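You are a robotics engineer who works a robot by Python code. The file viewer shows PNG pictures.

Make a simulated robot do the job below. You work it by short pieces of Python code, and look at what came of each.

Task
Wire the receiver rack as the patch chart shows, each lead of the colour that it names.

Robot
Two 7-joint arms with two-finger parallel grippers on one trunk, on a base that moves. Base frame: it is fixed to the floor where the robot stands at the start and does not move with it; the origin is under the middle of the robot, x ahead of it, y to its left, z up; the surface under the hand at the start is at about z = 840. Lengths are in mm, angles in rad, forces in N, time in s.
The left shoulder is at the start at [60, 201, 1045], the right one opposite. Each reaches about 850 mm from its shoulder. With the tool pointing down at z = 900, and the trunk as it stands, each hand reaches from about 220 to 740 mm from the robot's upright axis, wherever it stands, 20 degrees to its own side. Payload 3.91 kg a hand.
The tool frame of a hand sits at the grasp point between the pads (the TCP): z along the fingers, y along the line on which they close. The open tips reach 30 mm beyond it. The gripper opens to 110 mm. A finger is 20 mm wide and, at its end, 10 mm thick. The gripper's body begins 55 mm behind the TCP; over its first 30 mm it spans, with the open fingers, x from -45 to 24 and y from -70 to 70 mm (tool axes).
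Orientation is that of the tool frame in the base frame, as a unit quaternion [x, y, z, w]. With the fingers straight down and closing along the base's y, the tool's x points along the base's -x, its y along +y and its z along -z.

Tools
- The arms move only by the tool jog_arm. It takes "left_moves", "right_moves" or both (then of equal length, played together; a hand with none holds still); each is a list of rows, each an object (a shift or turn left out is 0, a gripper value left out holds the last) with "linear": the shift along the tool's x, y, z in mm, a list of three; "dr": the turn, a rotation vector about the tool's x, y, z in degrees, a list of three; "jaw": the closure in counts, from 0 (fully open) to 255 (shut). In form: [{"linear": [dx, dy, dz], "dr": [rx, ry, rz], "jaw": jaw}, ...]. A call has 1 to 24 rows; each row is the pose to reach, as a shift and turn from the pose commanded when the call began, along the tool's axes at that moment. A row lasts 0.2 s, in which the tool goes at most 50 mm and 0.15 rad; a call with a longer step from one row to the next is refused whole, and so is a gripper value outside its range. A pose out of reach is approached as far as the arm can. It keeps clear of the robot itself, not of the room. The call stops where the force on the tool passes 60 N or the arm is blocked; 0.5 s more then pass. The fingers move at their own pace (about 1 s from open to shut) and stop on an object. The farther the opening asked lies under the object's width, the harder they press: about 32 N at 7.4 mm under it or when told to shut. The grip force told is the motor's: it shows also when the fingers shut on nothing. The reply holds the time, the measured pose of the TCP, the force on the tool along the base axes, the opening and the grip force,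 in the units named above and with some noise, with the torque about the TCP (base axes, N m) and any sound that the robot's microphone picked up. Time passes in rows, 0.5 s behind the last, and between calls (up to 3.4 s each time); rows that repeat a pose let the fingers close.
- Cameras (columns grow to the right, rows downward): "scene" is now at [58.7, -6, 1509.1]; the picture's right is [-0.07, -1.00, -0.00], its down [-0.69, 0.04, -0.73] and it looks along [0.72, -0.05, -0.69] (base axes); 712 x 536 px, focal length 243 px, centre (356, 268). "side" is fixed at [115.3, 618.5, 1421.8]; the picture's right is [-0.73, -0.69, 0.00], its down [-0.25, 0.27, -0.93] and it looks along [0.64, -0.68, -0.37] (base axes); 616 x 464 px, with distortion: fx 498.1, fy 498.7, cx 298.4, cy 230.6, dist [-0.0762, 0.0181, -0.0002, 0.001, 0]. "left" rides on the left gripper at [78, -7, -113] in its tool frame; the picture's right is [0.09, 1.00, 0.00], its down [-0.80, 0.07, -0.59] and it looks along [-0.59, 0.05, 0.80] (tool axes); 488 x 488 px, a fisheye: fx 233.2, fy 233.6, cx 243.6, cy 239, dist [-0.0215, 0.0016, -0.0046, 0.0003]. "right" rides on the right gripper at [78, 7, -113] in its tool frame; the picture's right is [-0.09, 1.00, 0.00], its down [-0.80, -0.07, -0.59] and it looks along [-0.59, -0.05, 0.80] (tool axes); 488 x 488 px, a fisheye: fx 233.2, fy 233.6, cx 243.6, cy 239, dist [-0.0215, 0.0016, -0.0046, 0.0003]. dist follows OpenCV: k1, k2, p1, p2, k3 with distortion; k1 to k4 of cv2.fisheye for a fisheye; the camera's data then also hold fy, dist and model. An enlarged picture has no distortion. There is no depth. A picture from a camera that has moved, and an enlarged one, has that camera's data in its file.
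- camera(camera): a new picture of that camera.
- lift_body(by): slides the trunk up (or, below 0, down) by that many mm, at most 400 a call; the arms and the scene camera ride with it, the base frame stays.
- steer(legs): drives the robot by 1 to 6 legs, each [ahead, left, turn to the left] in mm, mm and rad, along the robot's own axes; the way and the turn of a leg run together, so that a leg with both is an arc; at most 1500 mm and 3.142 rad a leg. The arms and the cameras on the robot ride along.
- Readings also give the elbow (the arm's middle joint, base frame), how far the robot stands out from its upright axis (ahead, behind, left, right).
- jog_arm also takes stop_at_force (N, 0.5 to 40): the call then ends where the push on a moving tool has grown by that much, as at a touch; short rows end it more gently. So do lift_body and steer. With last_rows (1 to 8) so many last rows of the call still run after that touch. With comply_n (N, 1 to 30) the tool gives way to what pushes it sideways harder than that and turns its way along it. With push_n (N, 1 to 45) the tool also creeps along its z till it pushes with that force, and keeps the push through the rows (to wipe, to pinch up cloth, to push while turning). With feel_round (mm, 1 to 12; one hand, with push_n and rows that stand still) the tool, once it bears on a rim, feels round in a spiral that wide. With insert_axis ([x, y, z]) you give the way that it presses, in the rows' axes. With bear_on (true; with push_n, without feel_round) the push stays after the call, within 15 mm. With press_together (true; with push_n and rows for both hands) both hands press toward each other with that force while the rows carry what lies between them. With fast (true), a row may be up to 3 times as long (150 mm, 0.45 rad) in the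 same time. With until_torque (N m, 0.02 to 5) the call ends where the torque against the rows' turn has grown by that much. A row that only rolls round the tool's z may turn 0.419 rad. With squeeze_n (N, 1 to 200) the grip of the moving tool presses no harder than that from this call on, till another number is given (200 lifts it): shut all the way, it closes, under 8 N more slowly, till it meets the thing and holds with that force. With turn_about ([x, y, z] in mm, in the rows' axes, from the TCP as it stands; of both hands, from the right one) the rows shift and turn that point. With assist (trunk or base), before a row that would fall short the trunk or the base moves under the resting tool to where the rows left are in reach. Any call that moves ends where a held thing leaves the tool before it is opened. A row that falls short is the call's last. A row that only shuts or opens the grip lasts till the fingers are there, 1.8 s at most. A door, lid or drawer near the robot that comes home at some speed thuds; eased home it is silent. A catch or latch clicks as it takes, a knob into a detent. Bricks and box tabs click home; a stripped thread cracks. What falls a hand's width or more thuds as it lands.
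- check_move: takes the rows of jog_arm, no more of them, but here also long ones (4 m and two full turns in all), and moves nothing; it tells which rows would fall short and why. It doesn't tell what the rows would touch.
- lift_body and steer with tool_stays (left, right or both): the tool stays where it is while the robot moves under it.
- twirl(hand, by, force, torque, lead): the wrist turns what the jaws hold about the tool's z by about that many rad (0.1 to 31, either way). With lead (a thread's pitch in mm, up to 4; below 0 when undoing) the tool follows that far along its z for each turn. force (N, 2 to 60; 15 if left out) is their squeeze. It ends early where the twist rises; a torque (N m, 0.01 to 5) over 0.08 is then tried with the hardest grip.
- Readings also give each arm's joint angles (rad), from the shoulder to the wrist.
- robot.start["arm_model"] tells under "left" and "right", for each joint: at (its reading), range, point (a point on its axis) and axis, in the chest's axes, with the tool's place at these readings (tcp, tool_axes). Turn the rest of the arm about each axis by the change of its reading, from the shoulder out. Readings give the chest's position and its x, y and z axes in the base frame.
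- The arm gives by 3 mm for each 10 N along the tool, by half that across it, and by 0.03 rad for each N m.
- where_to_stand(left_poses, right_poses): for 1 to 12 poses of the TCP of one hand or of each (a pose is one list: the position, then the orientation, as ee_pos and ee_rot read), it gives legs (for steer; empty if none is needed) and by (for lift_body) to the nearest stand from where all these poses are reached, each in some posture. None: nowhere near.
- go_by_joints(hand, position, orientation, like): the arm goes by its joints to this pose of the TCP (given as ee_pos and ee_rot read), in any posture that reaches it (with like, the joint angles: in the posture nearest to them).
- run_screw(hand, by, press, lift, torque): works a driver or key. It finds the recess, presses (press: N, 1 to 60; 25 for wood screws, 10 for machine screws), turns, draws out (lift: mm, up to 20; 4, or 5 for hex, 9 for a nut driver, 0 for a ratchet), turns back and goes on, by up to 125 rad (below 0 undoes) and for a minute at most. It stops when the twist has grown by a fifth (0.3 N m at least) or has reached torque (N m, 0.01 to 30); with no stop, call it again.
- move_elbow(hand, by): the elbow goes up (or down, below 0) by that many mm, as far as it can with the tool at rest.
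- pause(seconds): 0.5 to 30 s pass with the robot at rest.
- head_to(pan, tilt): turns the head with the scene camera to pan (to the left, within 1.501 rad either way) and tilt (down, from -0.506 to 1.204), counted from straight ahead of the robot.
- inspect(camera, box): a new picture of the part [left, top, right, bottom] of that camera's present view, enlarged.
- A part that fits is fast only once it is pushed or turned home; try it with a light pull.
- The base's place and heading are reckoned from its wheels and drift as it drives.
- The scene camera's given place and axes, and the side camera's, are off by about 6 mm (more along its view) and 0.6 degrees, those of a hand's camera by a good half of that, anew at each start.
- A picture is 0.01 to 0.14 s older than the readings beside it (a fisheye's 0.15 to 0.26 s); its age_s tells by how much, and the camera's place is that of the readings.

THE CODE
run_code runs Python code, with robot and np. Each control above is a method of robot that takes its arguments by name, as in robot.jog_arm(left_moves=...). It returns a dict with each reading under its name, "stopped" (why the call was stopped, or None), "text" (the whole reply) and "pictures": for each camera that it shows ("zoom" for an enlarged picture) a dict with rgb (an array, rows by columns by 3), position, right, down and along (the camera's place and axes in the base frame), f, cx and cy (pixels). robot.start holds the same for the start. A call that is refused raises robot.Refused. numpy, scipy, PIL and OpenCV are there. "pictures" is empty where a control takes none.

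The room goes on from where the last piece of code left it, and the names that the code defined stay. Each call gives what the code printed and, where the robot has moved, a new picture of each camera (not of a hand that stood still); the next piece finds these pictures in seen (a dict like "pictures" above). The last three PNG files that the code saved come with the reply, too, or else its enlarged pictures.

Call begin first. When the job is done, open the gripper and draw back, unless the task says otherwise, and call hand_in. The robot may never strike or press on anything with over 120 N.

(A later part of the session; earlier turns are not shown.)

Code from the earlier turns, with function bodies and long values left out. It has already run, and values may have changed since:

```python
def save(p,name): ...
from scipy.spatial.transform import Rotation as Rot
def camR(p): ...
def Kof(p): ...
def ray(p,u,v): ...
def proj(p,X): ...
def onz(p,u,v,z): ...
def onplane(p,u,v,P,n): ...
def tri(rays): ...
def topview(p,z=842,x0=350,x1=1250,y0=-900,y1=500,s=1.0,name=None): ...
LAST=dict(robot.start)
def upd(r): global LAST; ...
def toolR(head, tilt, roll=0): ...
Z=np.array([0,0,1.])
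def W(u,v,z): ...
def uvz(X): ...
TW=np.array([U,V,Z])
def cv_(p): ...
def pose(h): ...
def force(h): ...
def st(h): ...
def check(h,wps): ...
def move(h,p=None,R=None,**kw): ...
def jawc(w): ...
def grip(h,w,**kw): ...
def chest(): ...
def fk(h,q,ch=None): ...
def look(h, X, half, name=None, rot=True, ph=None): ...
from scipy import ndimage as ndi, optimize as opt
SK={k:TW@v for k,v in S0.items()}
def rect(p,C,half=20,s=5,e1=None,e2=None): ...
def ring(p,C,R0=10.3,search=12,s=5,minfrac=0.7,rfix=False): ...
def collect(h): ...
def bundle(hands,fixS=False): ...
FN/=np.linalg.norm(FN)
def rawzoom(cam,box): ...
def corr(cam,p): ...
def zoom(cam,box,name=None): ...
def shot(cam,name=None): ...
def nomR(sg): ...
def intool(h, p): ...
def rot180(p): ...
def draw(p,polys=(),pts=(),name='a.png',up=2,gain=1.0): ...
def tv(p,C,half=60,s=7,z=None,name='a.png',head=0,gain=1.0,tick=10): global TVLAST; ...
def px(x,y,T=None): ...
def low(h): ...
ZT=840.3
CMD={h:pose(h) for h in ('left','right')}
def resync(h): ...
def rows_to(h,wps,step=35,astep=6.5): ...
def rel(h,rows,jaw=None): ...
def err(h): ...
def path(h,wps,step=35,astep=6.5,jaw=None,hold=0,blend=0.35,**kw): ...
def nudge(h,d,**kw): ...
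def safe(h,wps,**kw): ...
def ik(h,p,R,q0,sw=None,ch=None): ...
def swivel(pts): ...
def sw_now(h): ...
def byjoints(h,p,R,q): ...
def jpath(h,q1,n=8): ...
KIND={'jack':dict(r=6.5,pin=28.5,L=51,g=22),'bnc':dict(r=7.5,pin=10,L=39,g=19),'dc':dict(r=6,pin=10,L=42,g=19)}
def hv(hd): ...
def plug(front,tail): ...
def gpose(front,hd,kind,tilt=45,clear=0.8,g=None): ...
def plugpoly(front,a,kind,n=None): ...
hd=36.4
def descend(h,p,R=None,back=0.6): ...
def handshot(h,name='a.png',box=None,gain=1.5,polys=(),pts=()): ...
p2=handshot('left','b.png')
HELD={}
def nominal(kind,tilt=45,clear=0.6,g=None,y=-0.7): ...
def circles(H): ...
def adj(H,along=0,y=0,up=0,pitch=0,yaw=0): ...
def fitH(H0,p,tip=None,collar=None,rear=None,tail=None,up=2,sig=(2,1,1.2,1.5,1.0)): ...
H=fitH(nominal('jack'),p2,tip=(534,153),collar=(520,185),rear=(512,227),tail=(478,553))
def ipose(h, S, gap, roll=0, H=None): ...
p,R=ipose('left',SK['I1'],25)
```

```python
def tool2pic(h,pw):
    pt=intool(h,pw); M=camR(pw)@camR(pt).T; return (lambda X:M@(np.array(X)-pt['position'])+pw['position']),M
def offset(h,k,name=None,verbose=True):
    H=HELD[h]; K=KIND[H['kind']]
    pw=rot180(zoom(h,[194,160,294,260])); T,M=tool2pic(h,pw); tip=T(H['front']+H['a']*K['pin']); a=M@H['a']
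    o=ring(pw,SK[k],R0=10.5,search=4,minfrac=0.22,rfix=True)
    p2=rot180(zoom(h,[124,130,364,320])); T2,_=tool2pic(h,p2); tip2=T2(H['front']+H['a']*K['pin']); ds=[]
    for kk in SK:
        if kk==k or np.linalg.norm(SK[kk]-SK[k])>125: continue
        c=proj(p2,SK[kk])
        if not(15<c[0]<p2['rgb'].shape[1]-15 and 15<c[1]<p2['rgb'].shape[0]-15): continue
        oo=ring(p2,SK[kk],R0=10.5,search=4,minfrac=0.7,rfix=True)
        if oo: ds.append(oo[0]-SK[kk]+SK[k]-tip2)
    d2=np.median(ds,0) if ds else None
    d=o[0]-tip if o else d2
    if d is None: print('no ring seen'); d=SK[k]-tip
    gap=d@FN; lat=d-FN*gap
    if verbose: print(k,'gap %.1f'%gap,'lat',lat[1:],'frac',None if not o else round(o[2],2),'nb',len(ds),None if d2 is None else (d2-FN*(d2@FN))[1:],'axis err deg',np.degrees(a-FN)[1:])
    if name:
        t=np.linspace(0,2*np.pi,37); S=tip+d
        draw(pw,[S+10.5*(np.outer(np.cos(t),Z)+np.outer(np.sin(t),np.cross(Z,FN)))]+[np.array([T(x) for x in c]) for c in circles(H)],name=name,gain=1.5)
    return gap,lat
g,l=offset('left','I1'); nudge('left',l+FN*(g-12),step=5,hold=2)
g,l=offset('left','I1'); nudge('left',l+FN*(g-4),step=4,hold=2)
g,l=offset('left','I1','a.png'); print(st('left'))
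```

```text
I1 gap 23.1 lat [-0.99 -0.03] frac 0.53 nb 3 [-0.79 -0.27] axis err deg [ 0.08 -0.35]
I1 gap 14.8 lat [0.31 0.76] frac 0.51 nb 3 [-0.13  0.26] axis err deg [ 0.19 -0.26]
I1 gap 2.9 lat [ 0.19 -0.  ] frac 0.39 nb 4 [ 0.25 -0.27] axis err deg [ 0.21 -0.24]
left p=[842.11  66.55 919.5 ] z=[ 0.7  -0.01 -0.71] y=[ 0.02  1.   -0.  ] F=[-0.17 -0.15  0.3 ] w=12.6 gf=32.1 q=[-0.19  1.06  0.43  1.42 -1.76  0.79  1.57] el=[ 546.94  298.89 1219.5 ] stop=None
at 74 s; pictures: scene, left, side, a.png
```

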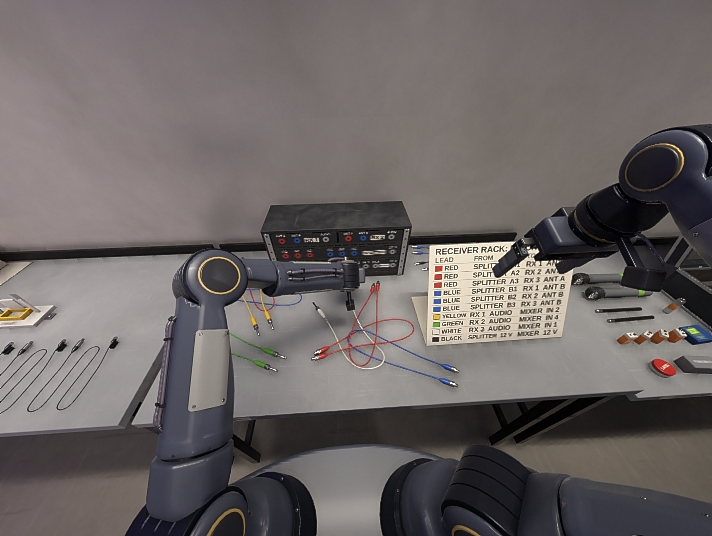

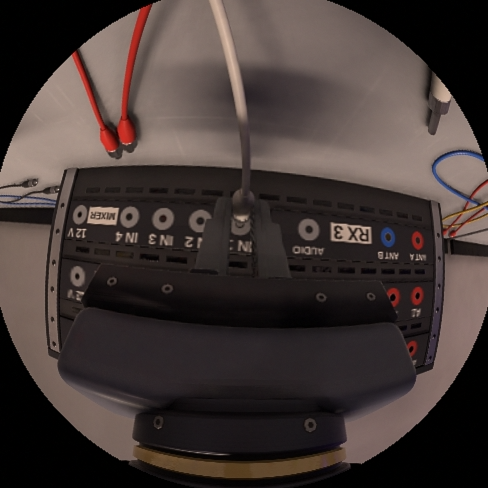

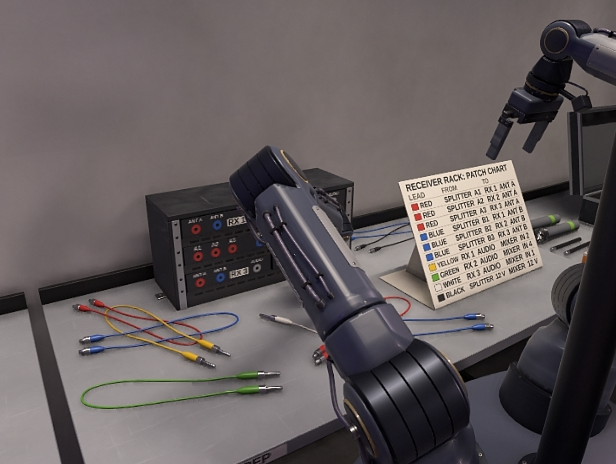

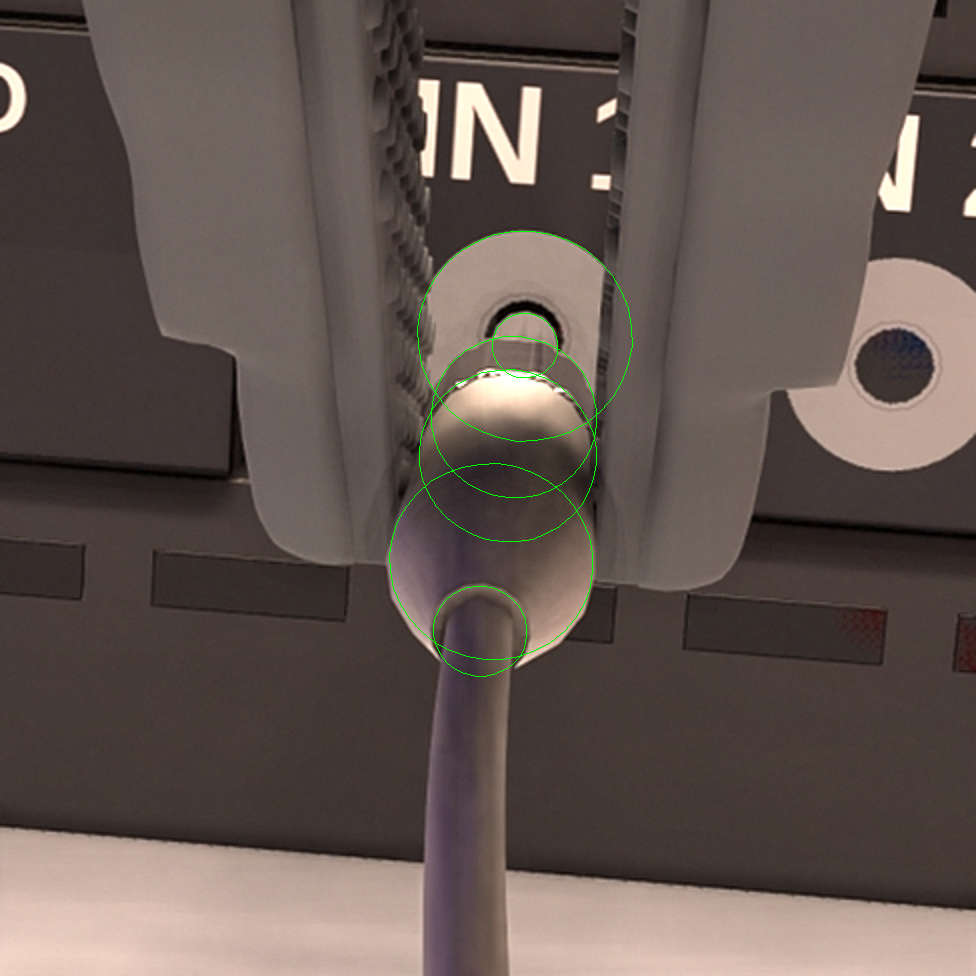

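```python
def depth(h,k):
    H=HELD[h]; p,R=pose(h); return float((p+R@(H['front']+H['a']*KIND[H['kind']]['pin'])-SK[k])@FN)
def mf(h):
    upd(robot.pause(seconds=0.6)); return TW@np.array(LAST[h+'_mean force'])
print(mf('left'))
r=nudge('left',FN*34,step=1.5,stop_at_force=6); print(r['text'][:330]); print(depth('left','I1'),mf('left'))
offset('left','I1','a.png');
```

```text
[-0.16 -0.73  0.06]
STOPPED stopped in row 18 (left hand): the force on the tool changed by as much as was asked; the commanded pose now lies on the row's line, as far along as the tool go
clock: 79.1
left_ee_pos: [855.6, -145.1, 920.2]
left_ee_rot: [0.121, 0.918, -0.051, 0.374]
left_force: [-0.2, 1.3, -2.7]
left_moment: [0.02, 0.17, 0.08]
left_grip_width: 12.6
left_gripper_force: 31.8
left_joint angles: [-0.185, 1.101, 0.431, 1.318, -1.707, 0.778, 1.468]
left_elbow: [603.5, 151.0, 1208.9]
right_ee_pos: [463.0, -3
19.526920630462378 [-0.55  0.63 -2.  ]
I1 gap -19.3 lat [-0.17  0.57] frac 0.31 nb 3 [-0.14  0.41] axis err deg [ 0.39 -0.62]
at 80 s; pictures: scene, left, side, a.png
```

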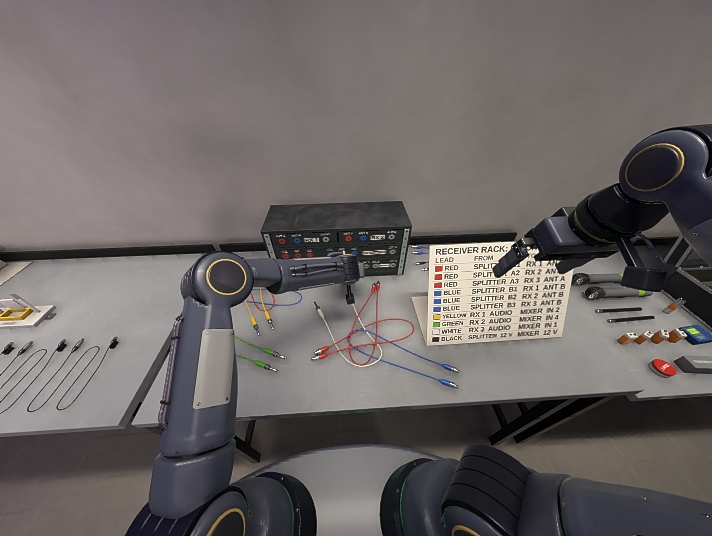

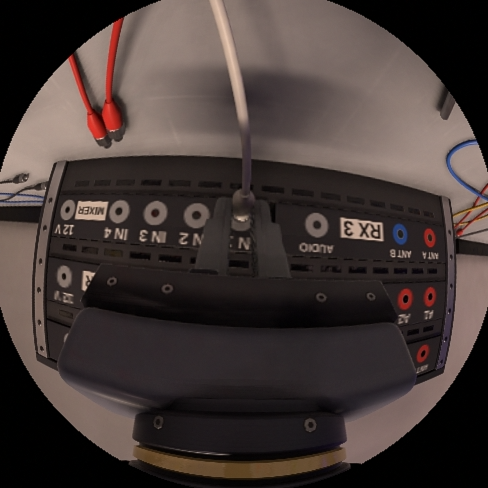

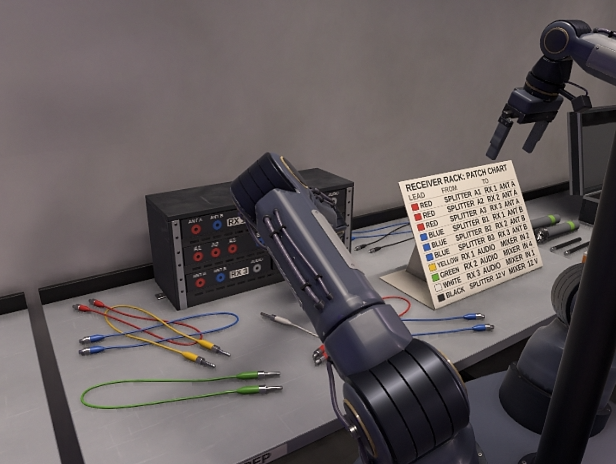

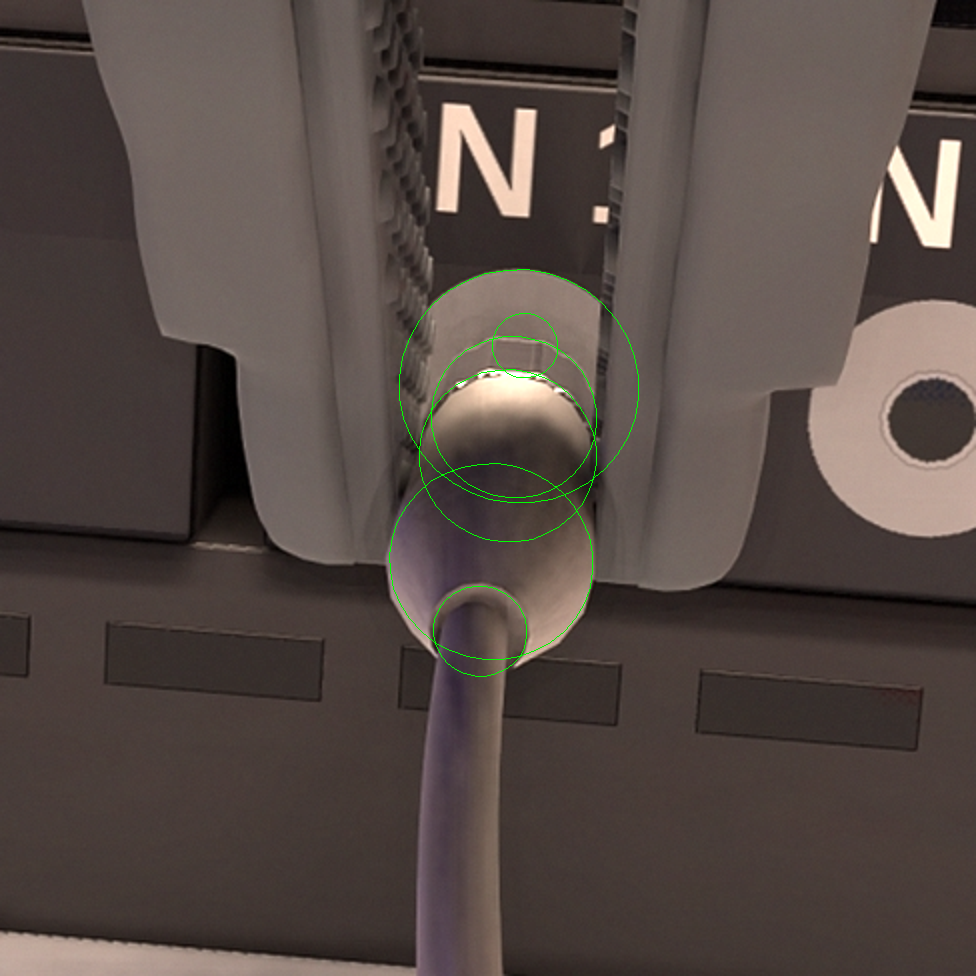

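```python
nudge('left',[0,0,-0.4]); print(mf('left'))
r=nudge('left',FN*13,step=0.8,stop_at_force=16); print(r['stopped'],[ (k,v) for k,v in r.items() if k not in robot.start]); print(depth('left','I1'),mf('left'))
offset('left','I1','a.png');
```

```text
[ 2.61 -0.36 -1.59]
None [("left joints allow a turn about the tool's z of", [4.363, -1.571])]
27.30920987743636 [-11.18   2.41  -2.33]
I1 gap -27.9 lat [0.02 0.71] frac None nb 3 [0.02 0.71] axis err deg [ 0.21 -1.12]
at 85 s; pictures: scene, left, side, a.png
```

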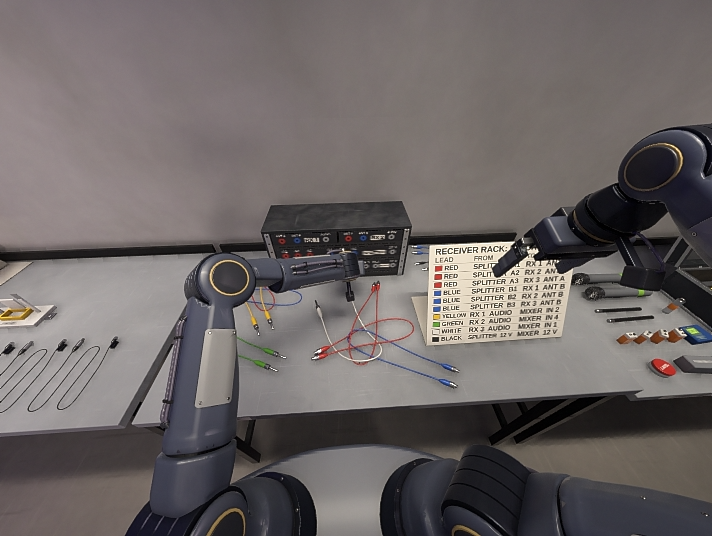

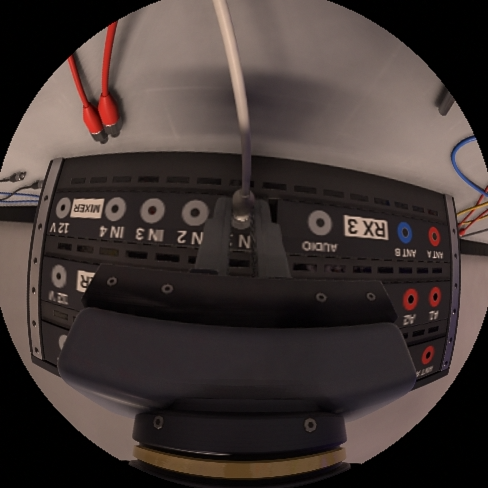

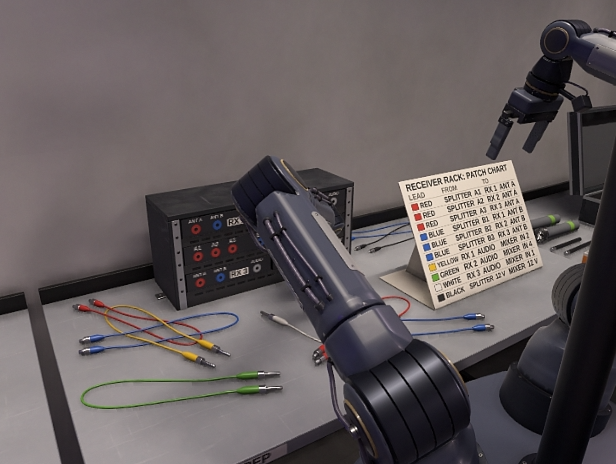

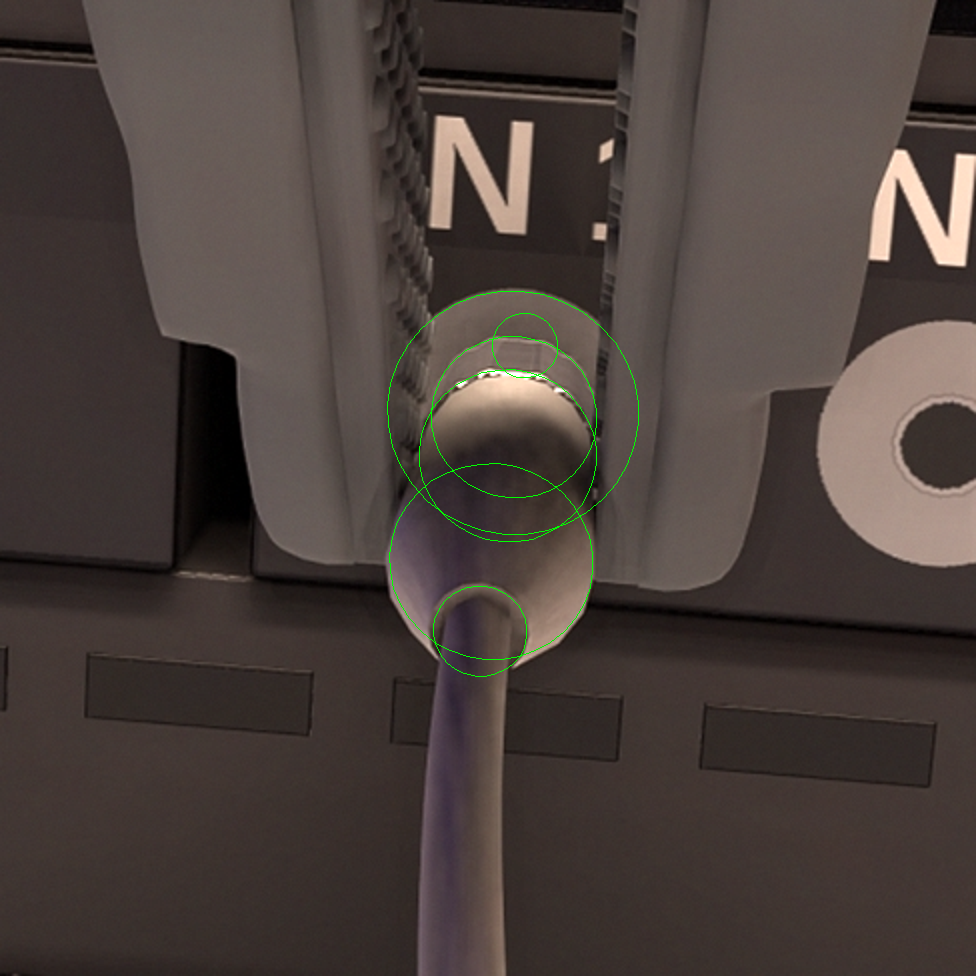

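```python
def vis(h,k):
    # camera's distance to the face from the spacing of the rings: the tip's depth without pose noise
    H=HELD[h]; K=KIND[H['kind']]; p2=rot180(zoom(h,[94,130,394,320])); T2,_=tool2pic(h,p2); tip=T2(H['front']+H['a']*K['pin']); A=[];B=[]
    for kk in SK:
        c=proj(p2,SK[kk])
        if kk==k or not(15<c[0]<p2['rgb'].shape[1]-15 and 15<c[1]<p2['rgb'].shape[0]-15): continue
        oo=ring(p2,SK[kk],R0=10.5,search=4,minfrac=0.8,rfix=True)
        if oo: d=oo[0]-p2['position']; A.append(d/np.linalg.norm(d)); B.append(SK[kk])
    if len(A)<3: return None
    A=np.array(A);B=np.array(B)
    def f(x):
        w=B-p2['position']-x[:3]; w/=np.linalg.norm(w,axis=1)[:,None]
        return np.r_[(np.cross(w,Rot.from_rotvec(x[3:]).apply(A))/0.0007).ravel(),x[:3]/1.5,x[3:]/0.002]
    x=opt.least_squares(f,np.zeros(6)).x
    return round(float((p2['position']+x[:3]+Rot.from_rotvec(x[3:]).apply(tip-p2['position'])-SK[k])@FN),2)
print(vis('left','I1'))
for d in (1.5,1.5,-2,-2,-2,-1,-1):
    r=nudge('left',FN*d,step=1); print(d,vis('left','I1'),mf('left'))
```

```text
26.99
>> heard: snap
1.5 27.68 [-10.14   3.85  -0.3 ]
1.5 29.84 [-10.21   2.61  -1.8 ]
-2 29.91 [-8.3   1.84 -0.54]
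-2 29.91 [-0.89  1.31 -1.54]
-2 29.91 [ 2.34  1.2  -3.24]
-1 29.99 [ 5.05  0.41 -3.2 ]
-1 29.92 [ 7.82  0.05 -3.64]
at 93 s; pictures: scene, side, 219_zoom.png, 222_zoom.png, 225_zoom.png
```

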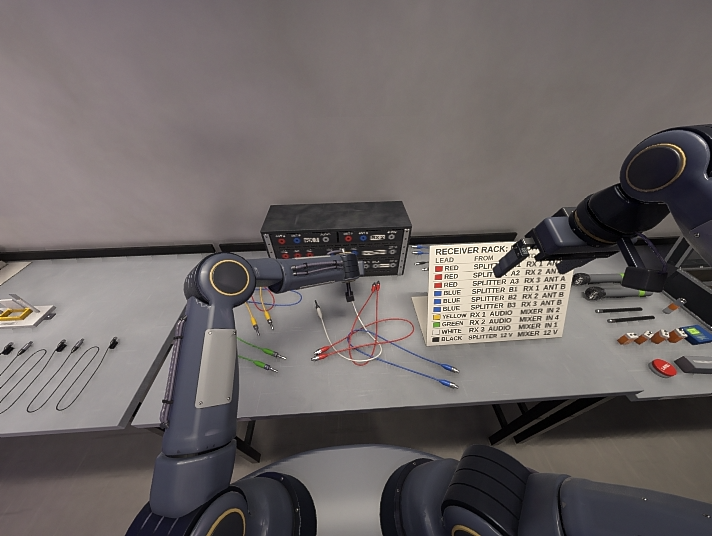

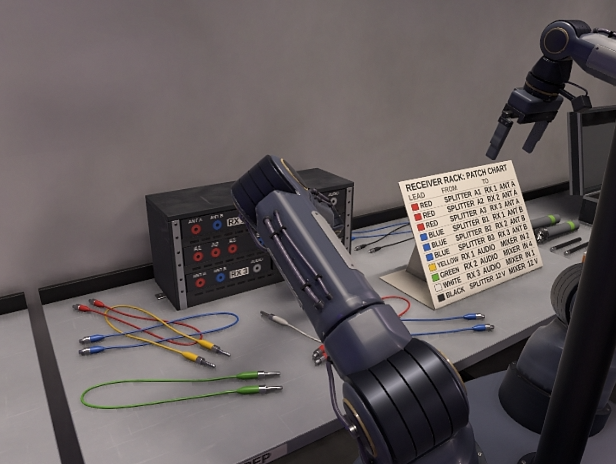

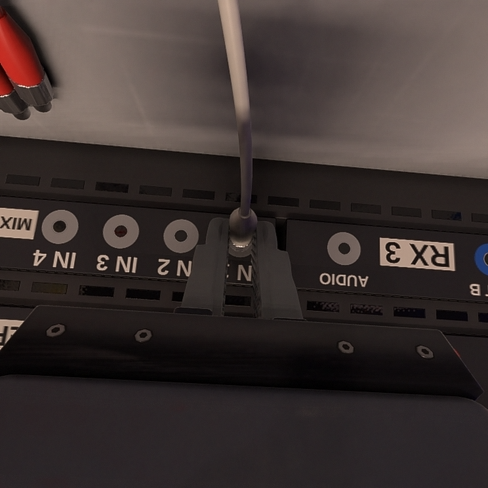

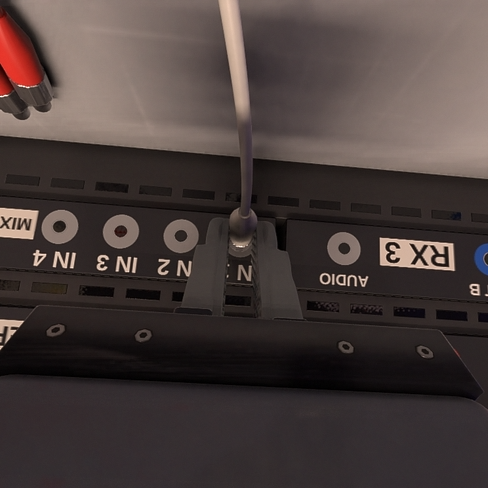

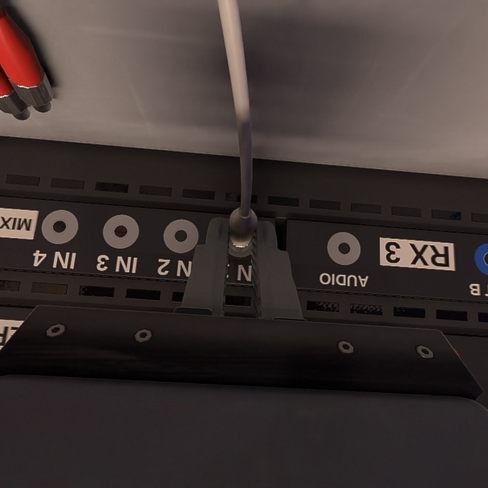

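```python
KIND['jack']['pin']=29.5
def relax(h):
    for i in range(3):
        f=mf(h)
        if np.linalg.norm(f)<2: break
        R=CMD[h][1]; ft=R.T@f; nudge(h,R@(ft*np.array([0.15,0.15,0.3])),step=2)
    return f
def release(h,w=25,back=70):
    f=relax(h); grip(h,w); resync(h)
    z=CMD[h][1][:,2]; nudge(h,-z*25,step=6); nudge(h,-z*(back-25),step=15)
r=nudge('left',FN*12,step=1,stop_at_force=25); print(vis('left','I1'),mf('left'))
release('left'); print(st('left'))
zoom('scene',[260,220,440,400],'a.png'); look('left',SK['I1']-FN*40,60,'b.png');
```

```text
31.46 [-17.28   4.7   -1.1 ]
left p=[827.72  68.41 970.6 ] z=[ 0.7  -0.01 -0.72] y=[ 0.02  1.   -0.  ] F=[-0.49 -0.53  0.4 ] w=25.4 gf=0.0 q=[-0.22  0.95  0.45  1.45 -1.63  0.83  1.48] el=[ 525.91  303.01 1250.8 ] stop=None
at 104 s; pictures: scene, left, side, a.png, b.png
```

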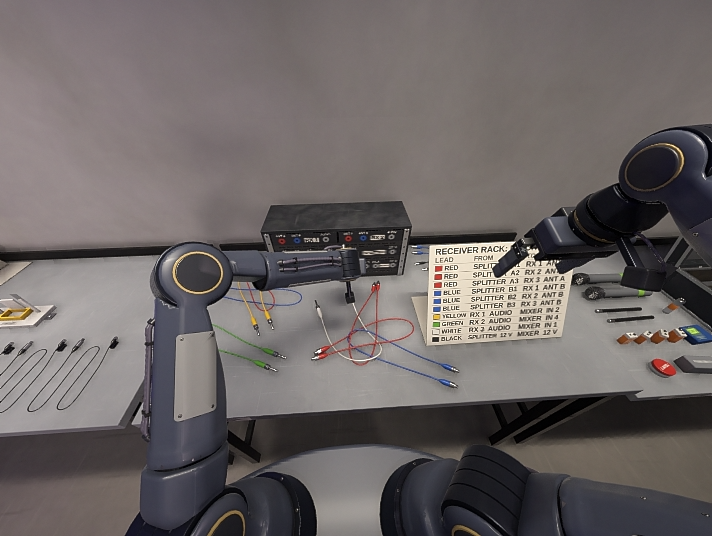

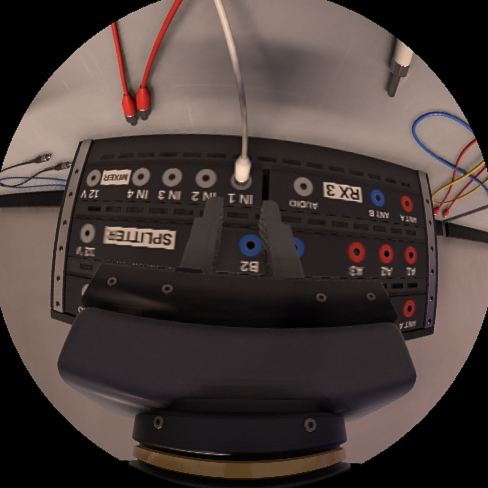

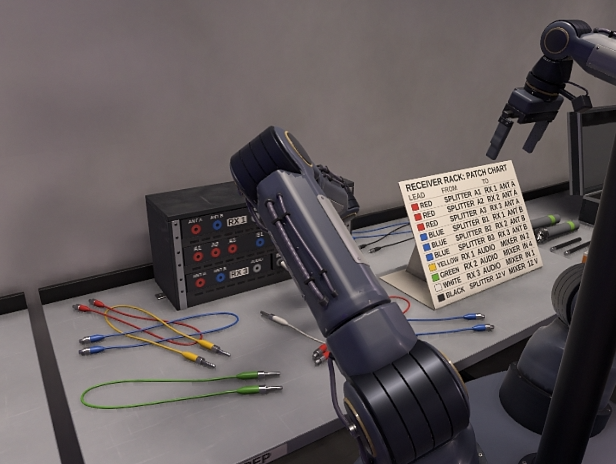

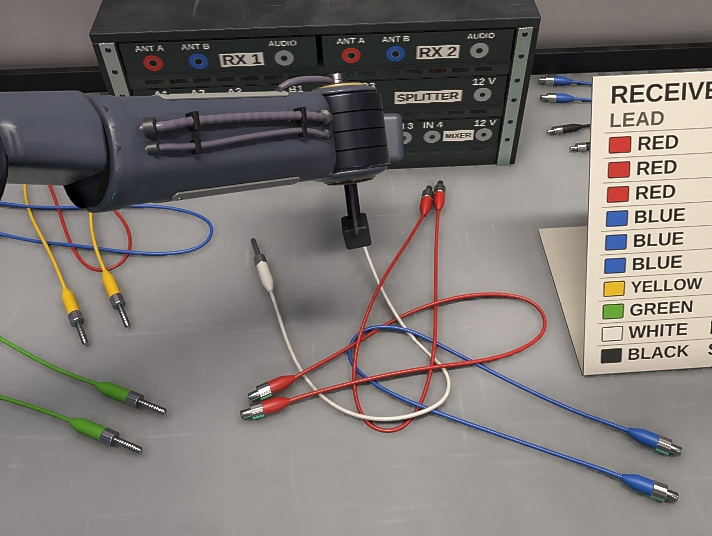

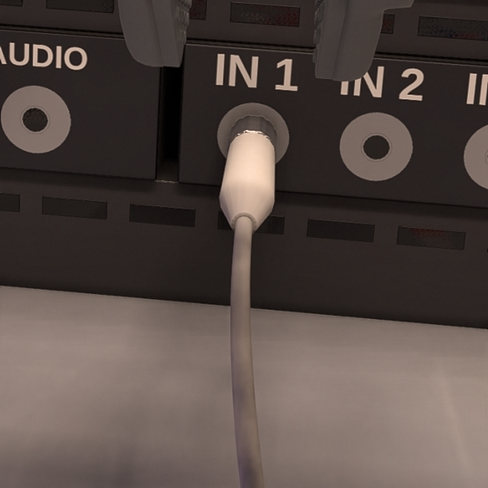

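```python
def survey(h,X,hd=0,tilt=20,hgt=150,half=60,name='a.png',r=7,gain=1.3,back=25):
    X=np.array([X[0],X[1],ZT+r]); R=toolR(hd,tilt)
    p=X+hv(hd)*back+[0,0,hgt]
    p[0]=min(p[0],830) if -190<p[1]<370 else p[0]
    if safe(h,[(p,R)],step=25,astep=5,hold=2,jaw=jawc(60)) is None: return
    return view(h,X,half,name,gain)
def view(h,X,half=60,name='a.png',gain=1.3,s=None):
    ph=shot(h); c=proj(ph,[X+[a,b,0] for a in(-half,half) for b in(-half,half)])
    box=np.clip([c[:,0].min(),c[:,1].min(),c[:,0].max(),c[:,1].max()],0,488)
    p=zoom(h,box); tv(p,X,half=half,s=s or 420/half,gain=gain,name=name,tick=10 if half<100 else 25); return p
pv=survey('left',[790,200],hd=10); print(st('left'))
look('left',SK['I1']-FN*10,25,'b.png');
```

```text
left p=[814.24 207.29 996.8 ] z=[ 0.35  0.05 -0.94] y=[-0.17  0.99 -0.01] F=[-0.02 -0.32  0.8 ] w=60.5 gf=0.1 q=[ 0.07  0.82  0.6   1.31 -1.06  1.12  0.94] el=[ 499.45  384.11 1256.3 ] stop=None
at 106 s; pictures: scene, left, side, a.png, b.png
```

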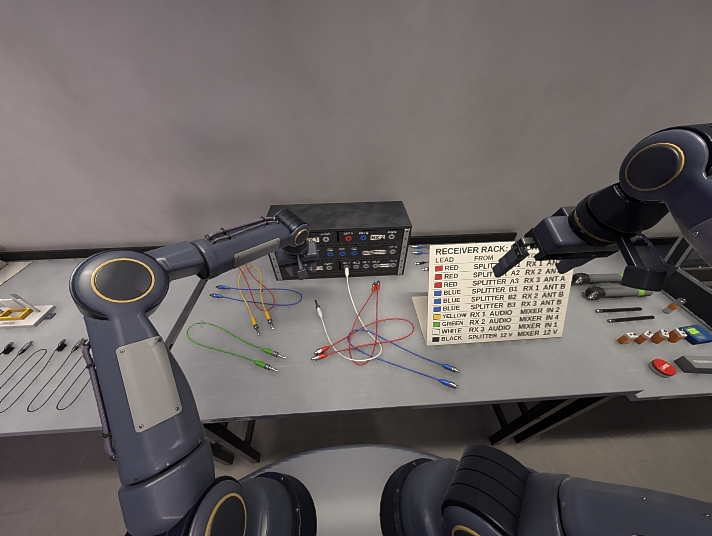

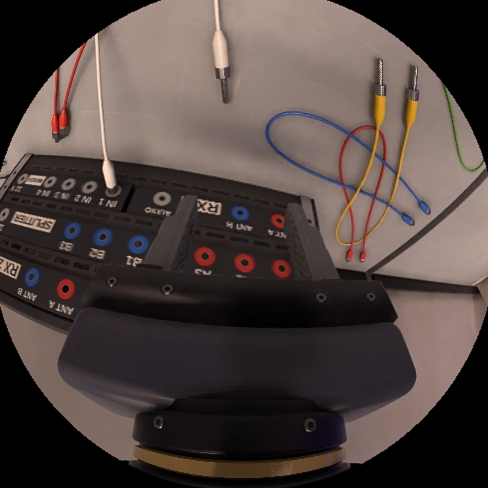

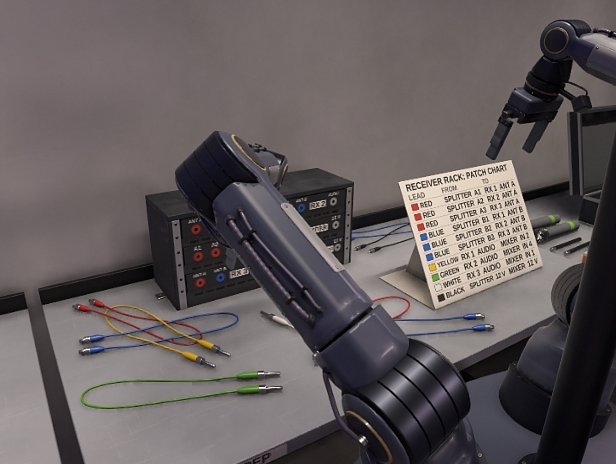

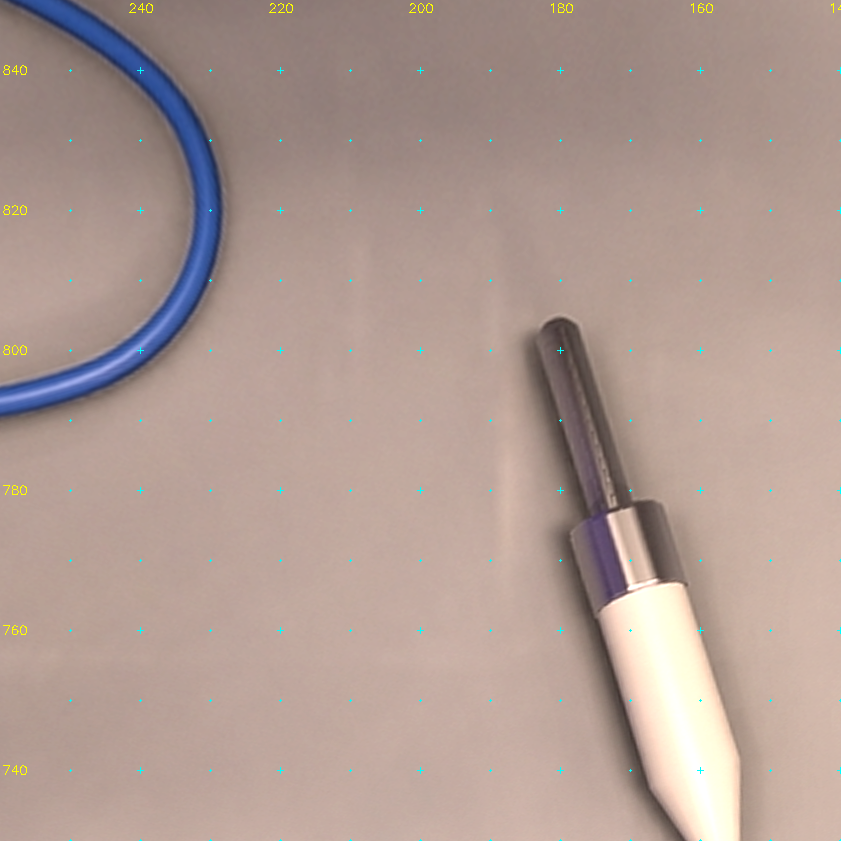

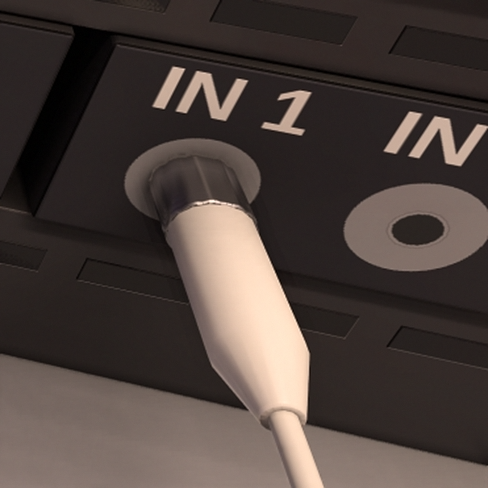

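```python
KIND['jack']['pin']=29.0
PRI={'left':(1.0,0.1,0.8,0,0.4),'right':(0,0,0,0,0)}
def pick(h,F,hd,kind,tilt=45,w=30,lift=30,g=None,over=70,yoff=None):
    p,R=gpose(F,hd,kind,tilt,g=g); p=p+np.cross(Z,hv(hd))*(0 if yoff is None else yoff)
    c=check(h,[(p+[0,0,over],R),(p,R)])
    if 'every row' not in c: print('NOT MOVED',c); return
    r=path(h,[(p+[0,0,over],R),(p+[0,0,20],R)],step=25,astep=5,jaw=jawc(w),hold=2)
    if r['stopped']: return
    F=np.array([F[0],F[1],ZT+KIND[kind]['r']])
    draw(look(h,F,45),[plugpoly(F,hv(hd),kind)],gain=1.5,name='a.png',up=1)
    descend(h,p,R); grip(h,0); print('width',LAST[h+'_grip_width'])
    nudge(h,[0,0,lift],step=6,hold=1); print(st(h),round(sw_now(h)))
    H=adj(nominal(kind,tilt,g=g,y=-0.7 if h=='left' else 0),*PRI[h]); HELD[h]=H
    global PH; PH=handshot(h,'b.png',polys=circles(H))
pick('left',px(617,518),17,'jack')
```

```text
STOPPED stopped in row 10 (left hand): the force on the tool changed by as much as was asked; the commanded pose now lies on the row's line, as far along as the tool go
touch 840.4
width 12.2
left p=[740.53 162.78 897.9 ] z=[ 0.68  0.21 -0.7 ] y=[-0.29  0.96  0.  ] F=[0.82 0.41 0.3 ] w=12.2 gf=31.9 q=[-0.18  0.88  0.33  1.88 -1.89  0.98  2.13] el=[ 510.72  321.27 1265.4 ] stop=None 32
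at 114 s; pictures: scene, left, side, a.png, b.png
```

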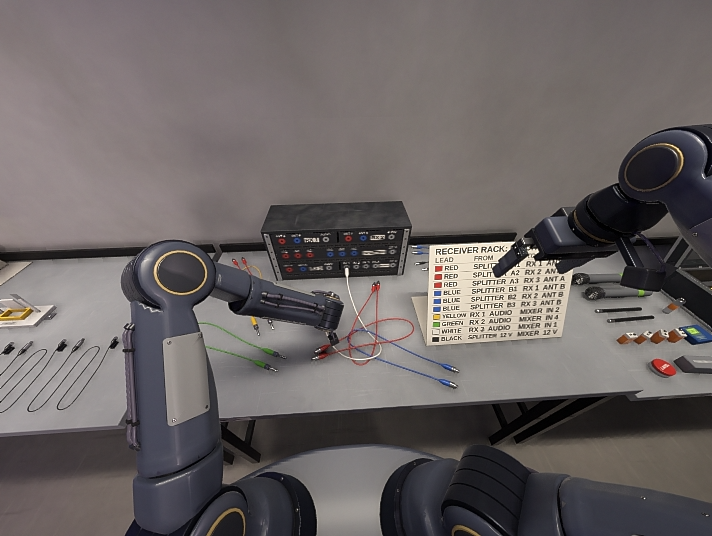

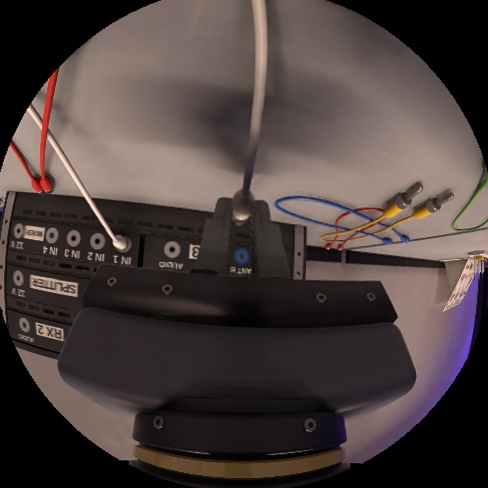

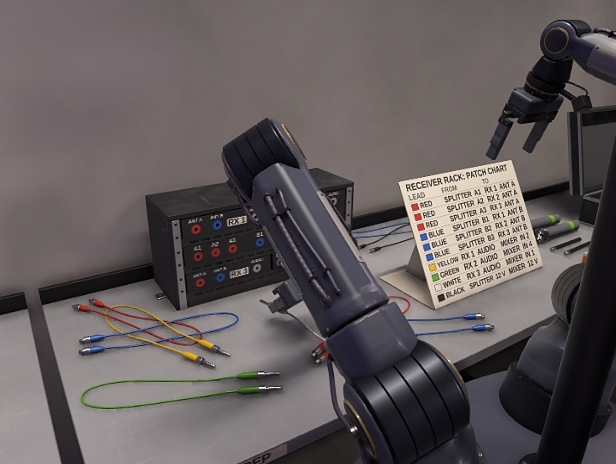

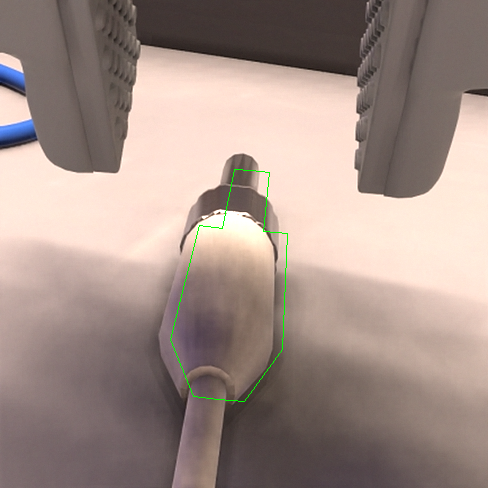

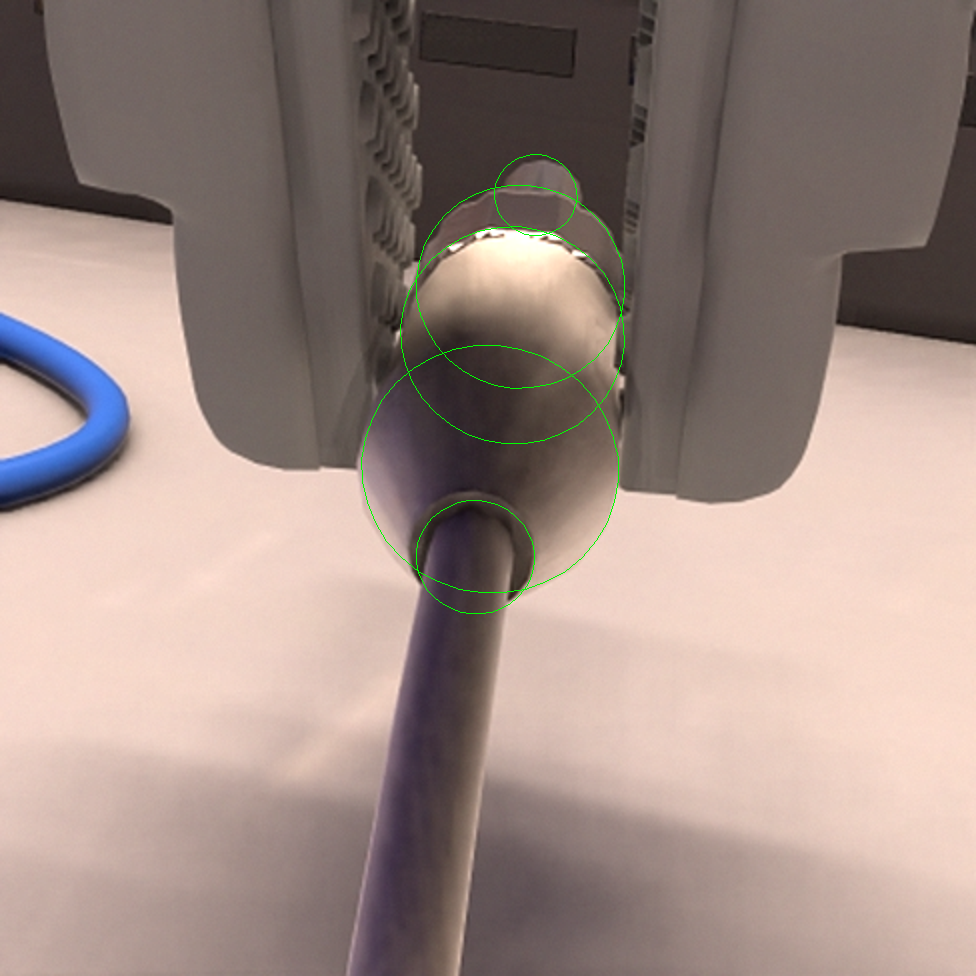

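```python
def refit(h,**kw):
    HELD[h]=fitH(HELD[h],PH,**kw)
def approach(h,k,roll=0,via=(),gap0=25):
    p,R=ipose(h,SK[k],gap0,roll)
    r=safe(h,list(via)+[(p-FN*15,R),(p,R)],step=10,astep=3,hold=2)
    if r is None or r['stopped']: return False
    g,l=offset(h,k); nudge(h,l+FN*(g-12),step=5,hold=2)
    g,l=offset(h,k); nudge(h,l+FN*(g-4.5),step=4,hold=2)
    g,l=offset(h,k,'a.png')
    if np.linalg.norm(l)>0.35: nudge(h,l,hold=2); g,l=offset(h,k,'a.png')
    print(st(h),round(sw_now(h))); return True
def heard(r): return [l for l in r['text'].split('\n') if 'heard' in l]
def insert(h,k,fmax=17):
    K=KIND[HELD[h]['kind']]; d0=vis(h,k) or depth(h,k)
    r=nudge(h,FN*(min(8,K['pin']*0.55)-d0),step=1.0,stop_at_force=5); d=vis(h,k); f=mf(h); print('entry',d,f)
    if r['stopped'] and (d is None or d<2.5): print('NOT IN'); return False
    if K['pin']>20:
        nudge(h,FN*(17-d),step=1.5,stop_at_force=6); d=vis(h,k); f=mf(h); print('mid',d,f)
    for i in range(12):
        lat=f-FN*(f@FN); lat=np.clip(lat*0.12,-0.5,0.5)
        nudge(h,FN*(3 if -f@FN<8 else 1.5)+lat,step=1.0); d=vis(h,k); f=mf(h); print(d,f)
        if -f@FN>fmax: break
    return True
def tug(h,k,F=5):
    f=mf(h); d0=vis(h,k); nudge(h,FN*((f@FN)-F)*0.3,step=1.5); f=mf(h)
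    for i in range(3):
        if f@FN>F-1.5: break
        nudge(h,-FN*1.0); f=mf(h)
    print('tug',d0,'->',vis(h,k),f)
refit('left',tip=(541,158),collar=(524,191),rear=(513,229),tail=(473,549))
if approach('left','3AU',via=[(CMD['left'][0]+[0,0,15],None)]): insert('left','3AU')
```

```text
adj along,y,up,pitch,yaw [ 1.09 -0.02 -0.27 -0.45 -0.4 ] res [-0.14  0.84 -0.22 -1.    0.39 -0.28 -0.06  0.39]
3AU gap 26.1 lat [0.01 1.06] frac 0.56 nb 3 [-0.62  0.76] axis err deg [0.04 0.31]
3AU gap 11.9 lat [-0.98 -0.02] frac 0.44 nb 3 [-1.06 -0.17] axis err deg [0.19 0.4 ]
3AU gap 3.6 lat [ 0.57 -0.84] frac 0.36 nb 3 [ 0.65 -0.98] axis err deg [0.02 0.4 ]
3AU gap 2.5 lat [-0.32  0.14] frac 0.4 nb 3 [-0.34 -0.22] axis err deg [0.01 0.39]
left p=[842.03 133.22 919.1 ] z=[ 0.72 -0.01 -0.7 ] y=[ 0.01  1.   -0.  ] F=[-0.24 -0.27 -0.6 ] w=12.2 gf=32.0 q=[-0.12  0.95  0.33  1.55 -1.83  0.66  1.64] el=[ 525.45  331.24 1243.  ] stop=None 34
entry 6.21 [-0.58  0.52  1.09]
mid 16.34 [-2.59  0.26  1.99]
18.81 [-4.46 -0.18  0.82]
20.01 [-8.78  0.57  2.83]
20.6 [-9.85  1.13  1.3 ]
23.13 [-9.26  0.78  0.89]
24.18 [-9.46  0.92  1.61]
25.78 [-9.46  1.35  0.29]
27.59 [-9.38  1.2   1.2 ]
28.03 [-8.83 -0.02  0.08]
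>> heard: snap
30.16 [-9.06  0.18 -0.28]
31.58 [-10.98   0.23  -0.08]
31.59 [-14.01   1.03   0.16]
31.56 [-16.34   1.81   0.13]
at 142 s; pictures: scene, left, side, a.png
```

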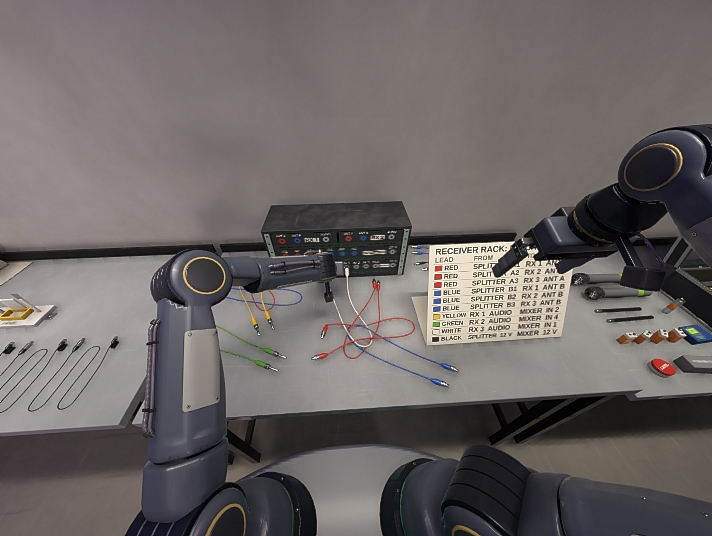

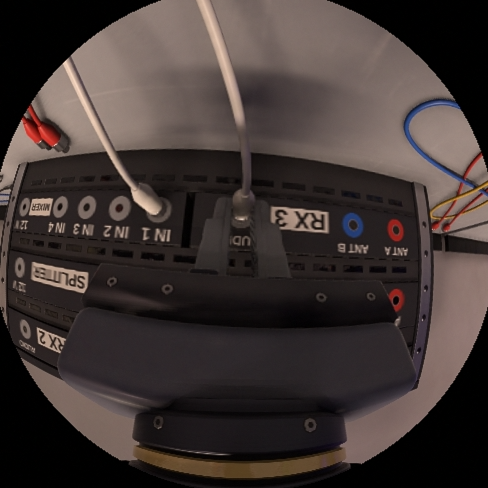

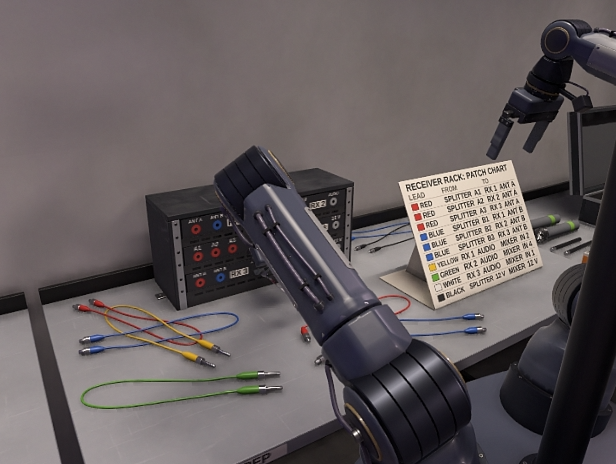

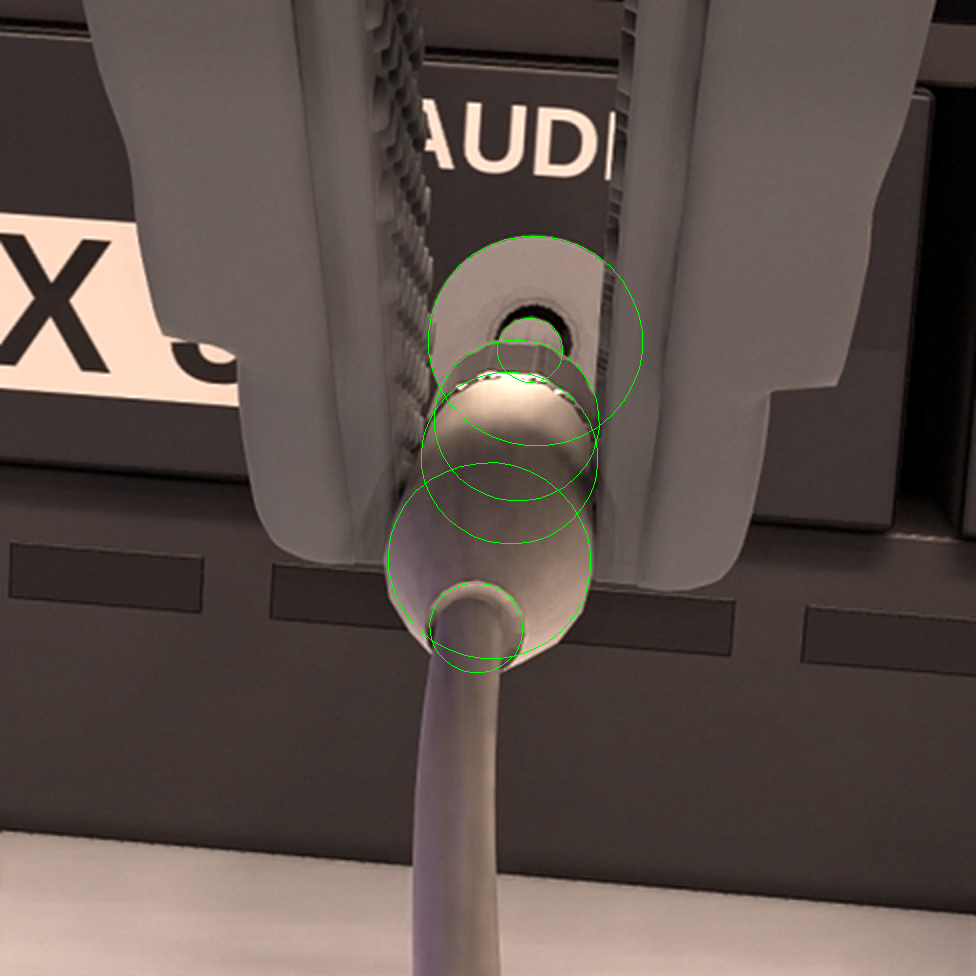

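```python
tug('left','3AU'); release('left')
safe('left',[([720,250,1080],toolR(0,30)),([700,400,1100],toolR(0,15))],jaw=jawc(100)); print(st('left'),sw_now('left'))
def overview(name='a.png'):
    p=zoom('scene',[170,215,490,425]); topview(p,z=845,x0=430,x1=1130,y0=-330,y1=620,s=1.15,name=name); return p
overview(); view('left',np.array([900,400,845.]),200,'b.png');
```

```text
tug 31.55 -> 31.57 [ 5.37 -2.34 -4.04]
left p=[ 699.08  400.32 1098.2 ] z=[ 0.25 -0.   -0.97] y=[ 0.  1. -0.] F=[-0.29 -0.49 -0.4 ] w=99.8 gf=0.0 q=[ 0.52  0.29  0.62  1.5  -0.56  1.2   0.16] el=[ 342.01  445.67 1335.2 ] stop=None 35.419047507286784
at 155 s; pictures: scene, left, side, a.png, b.png
```

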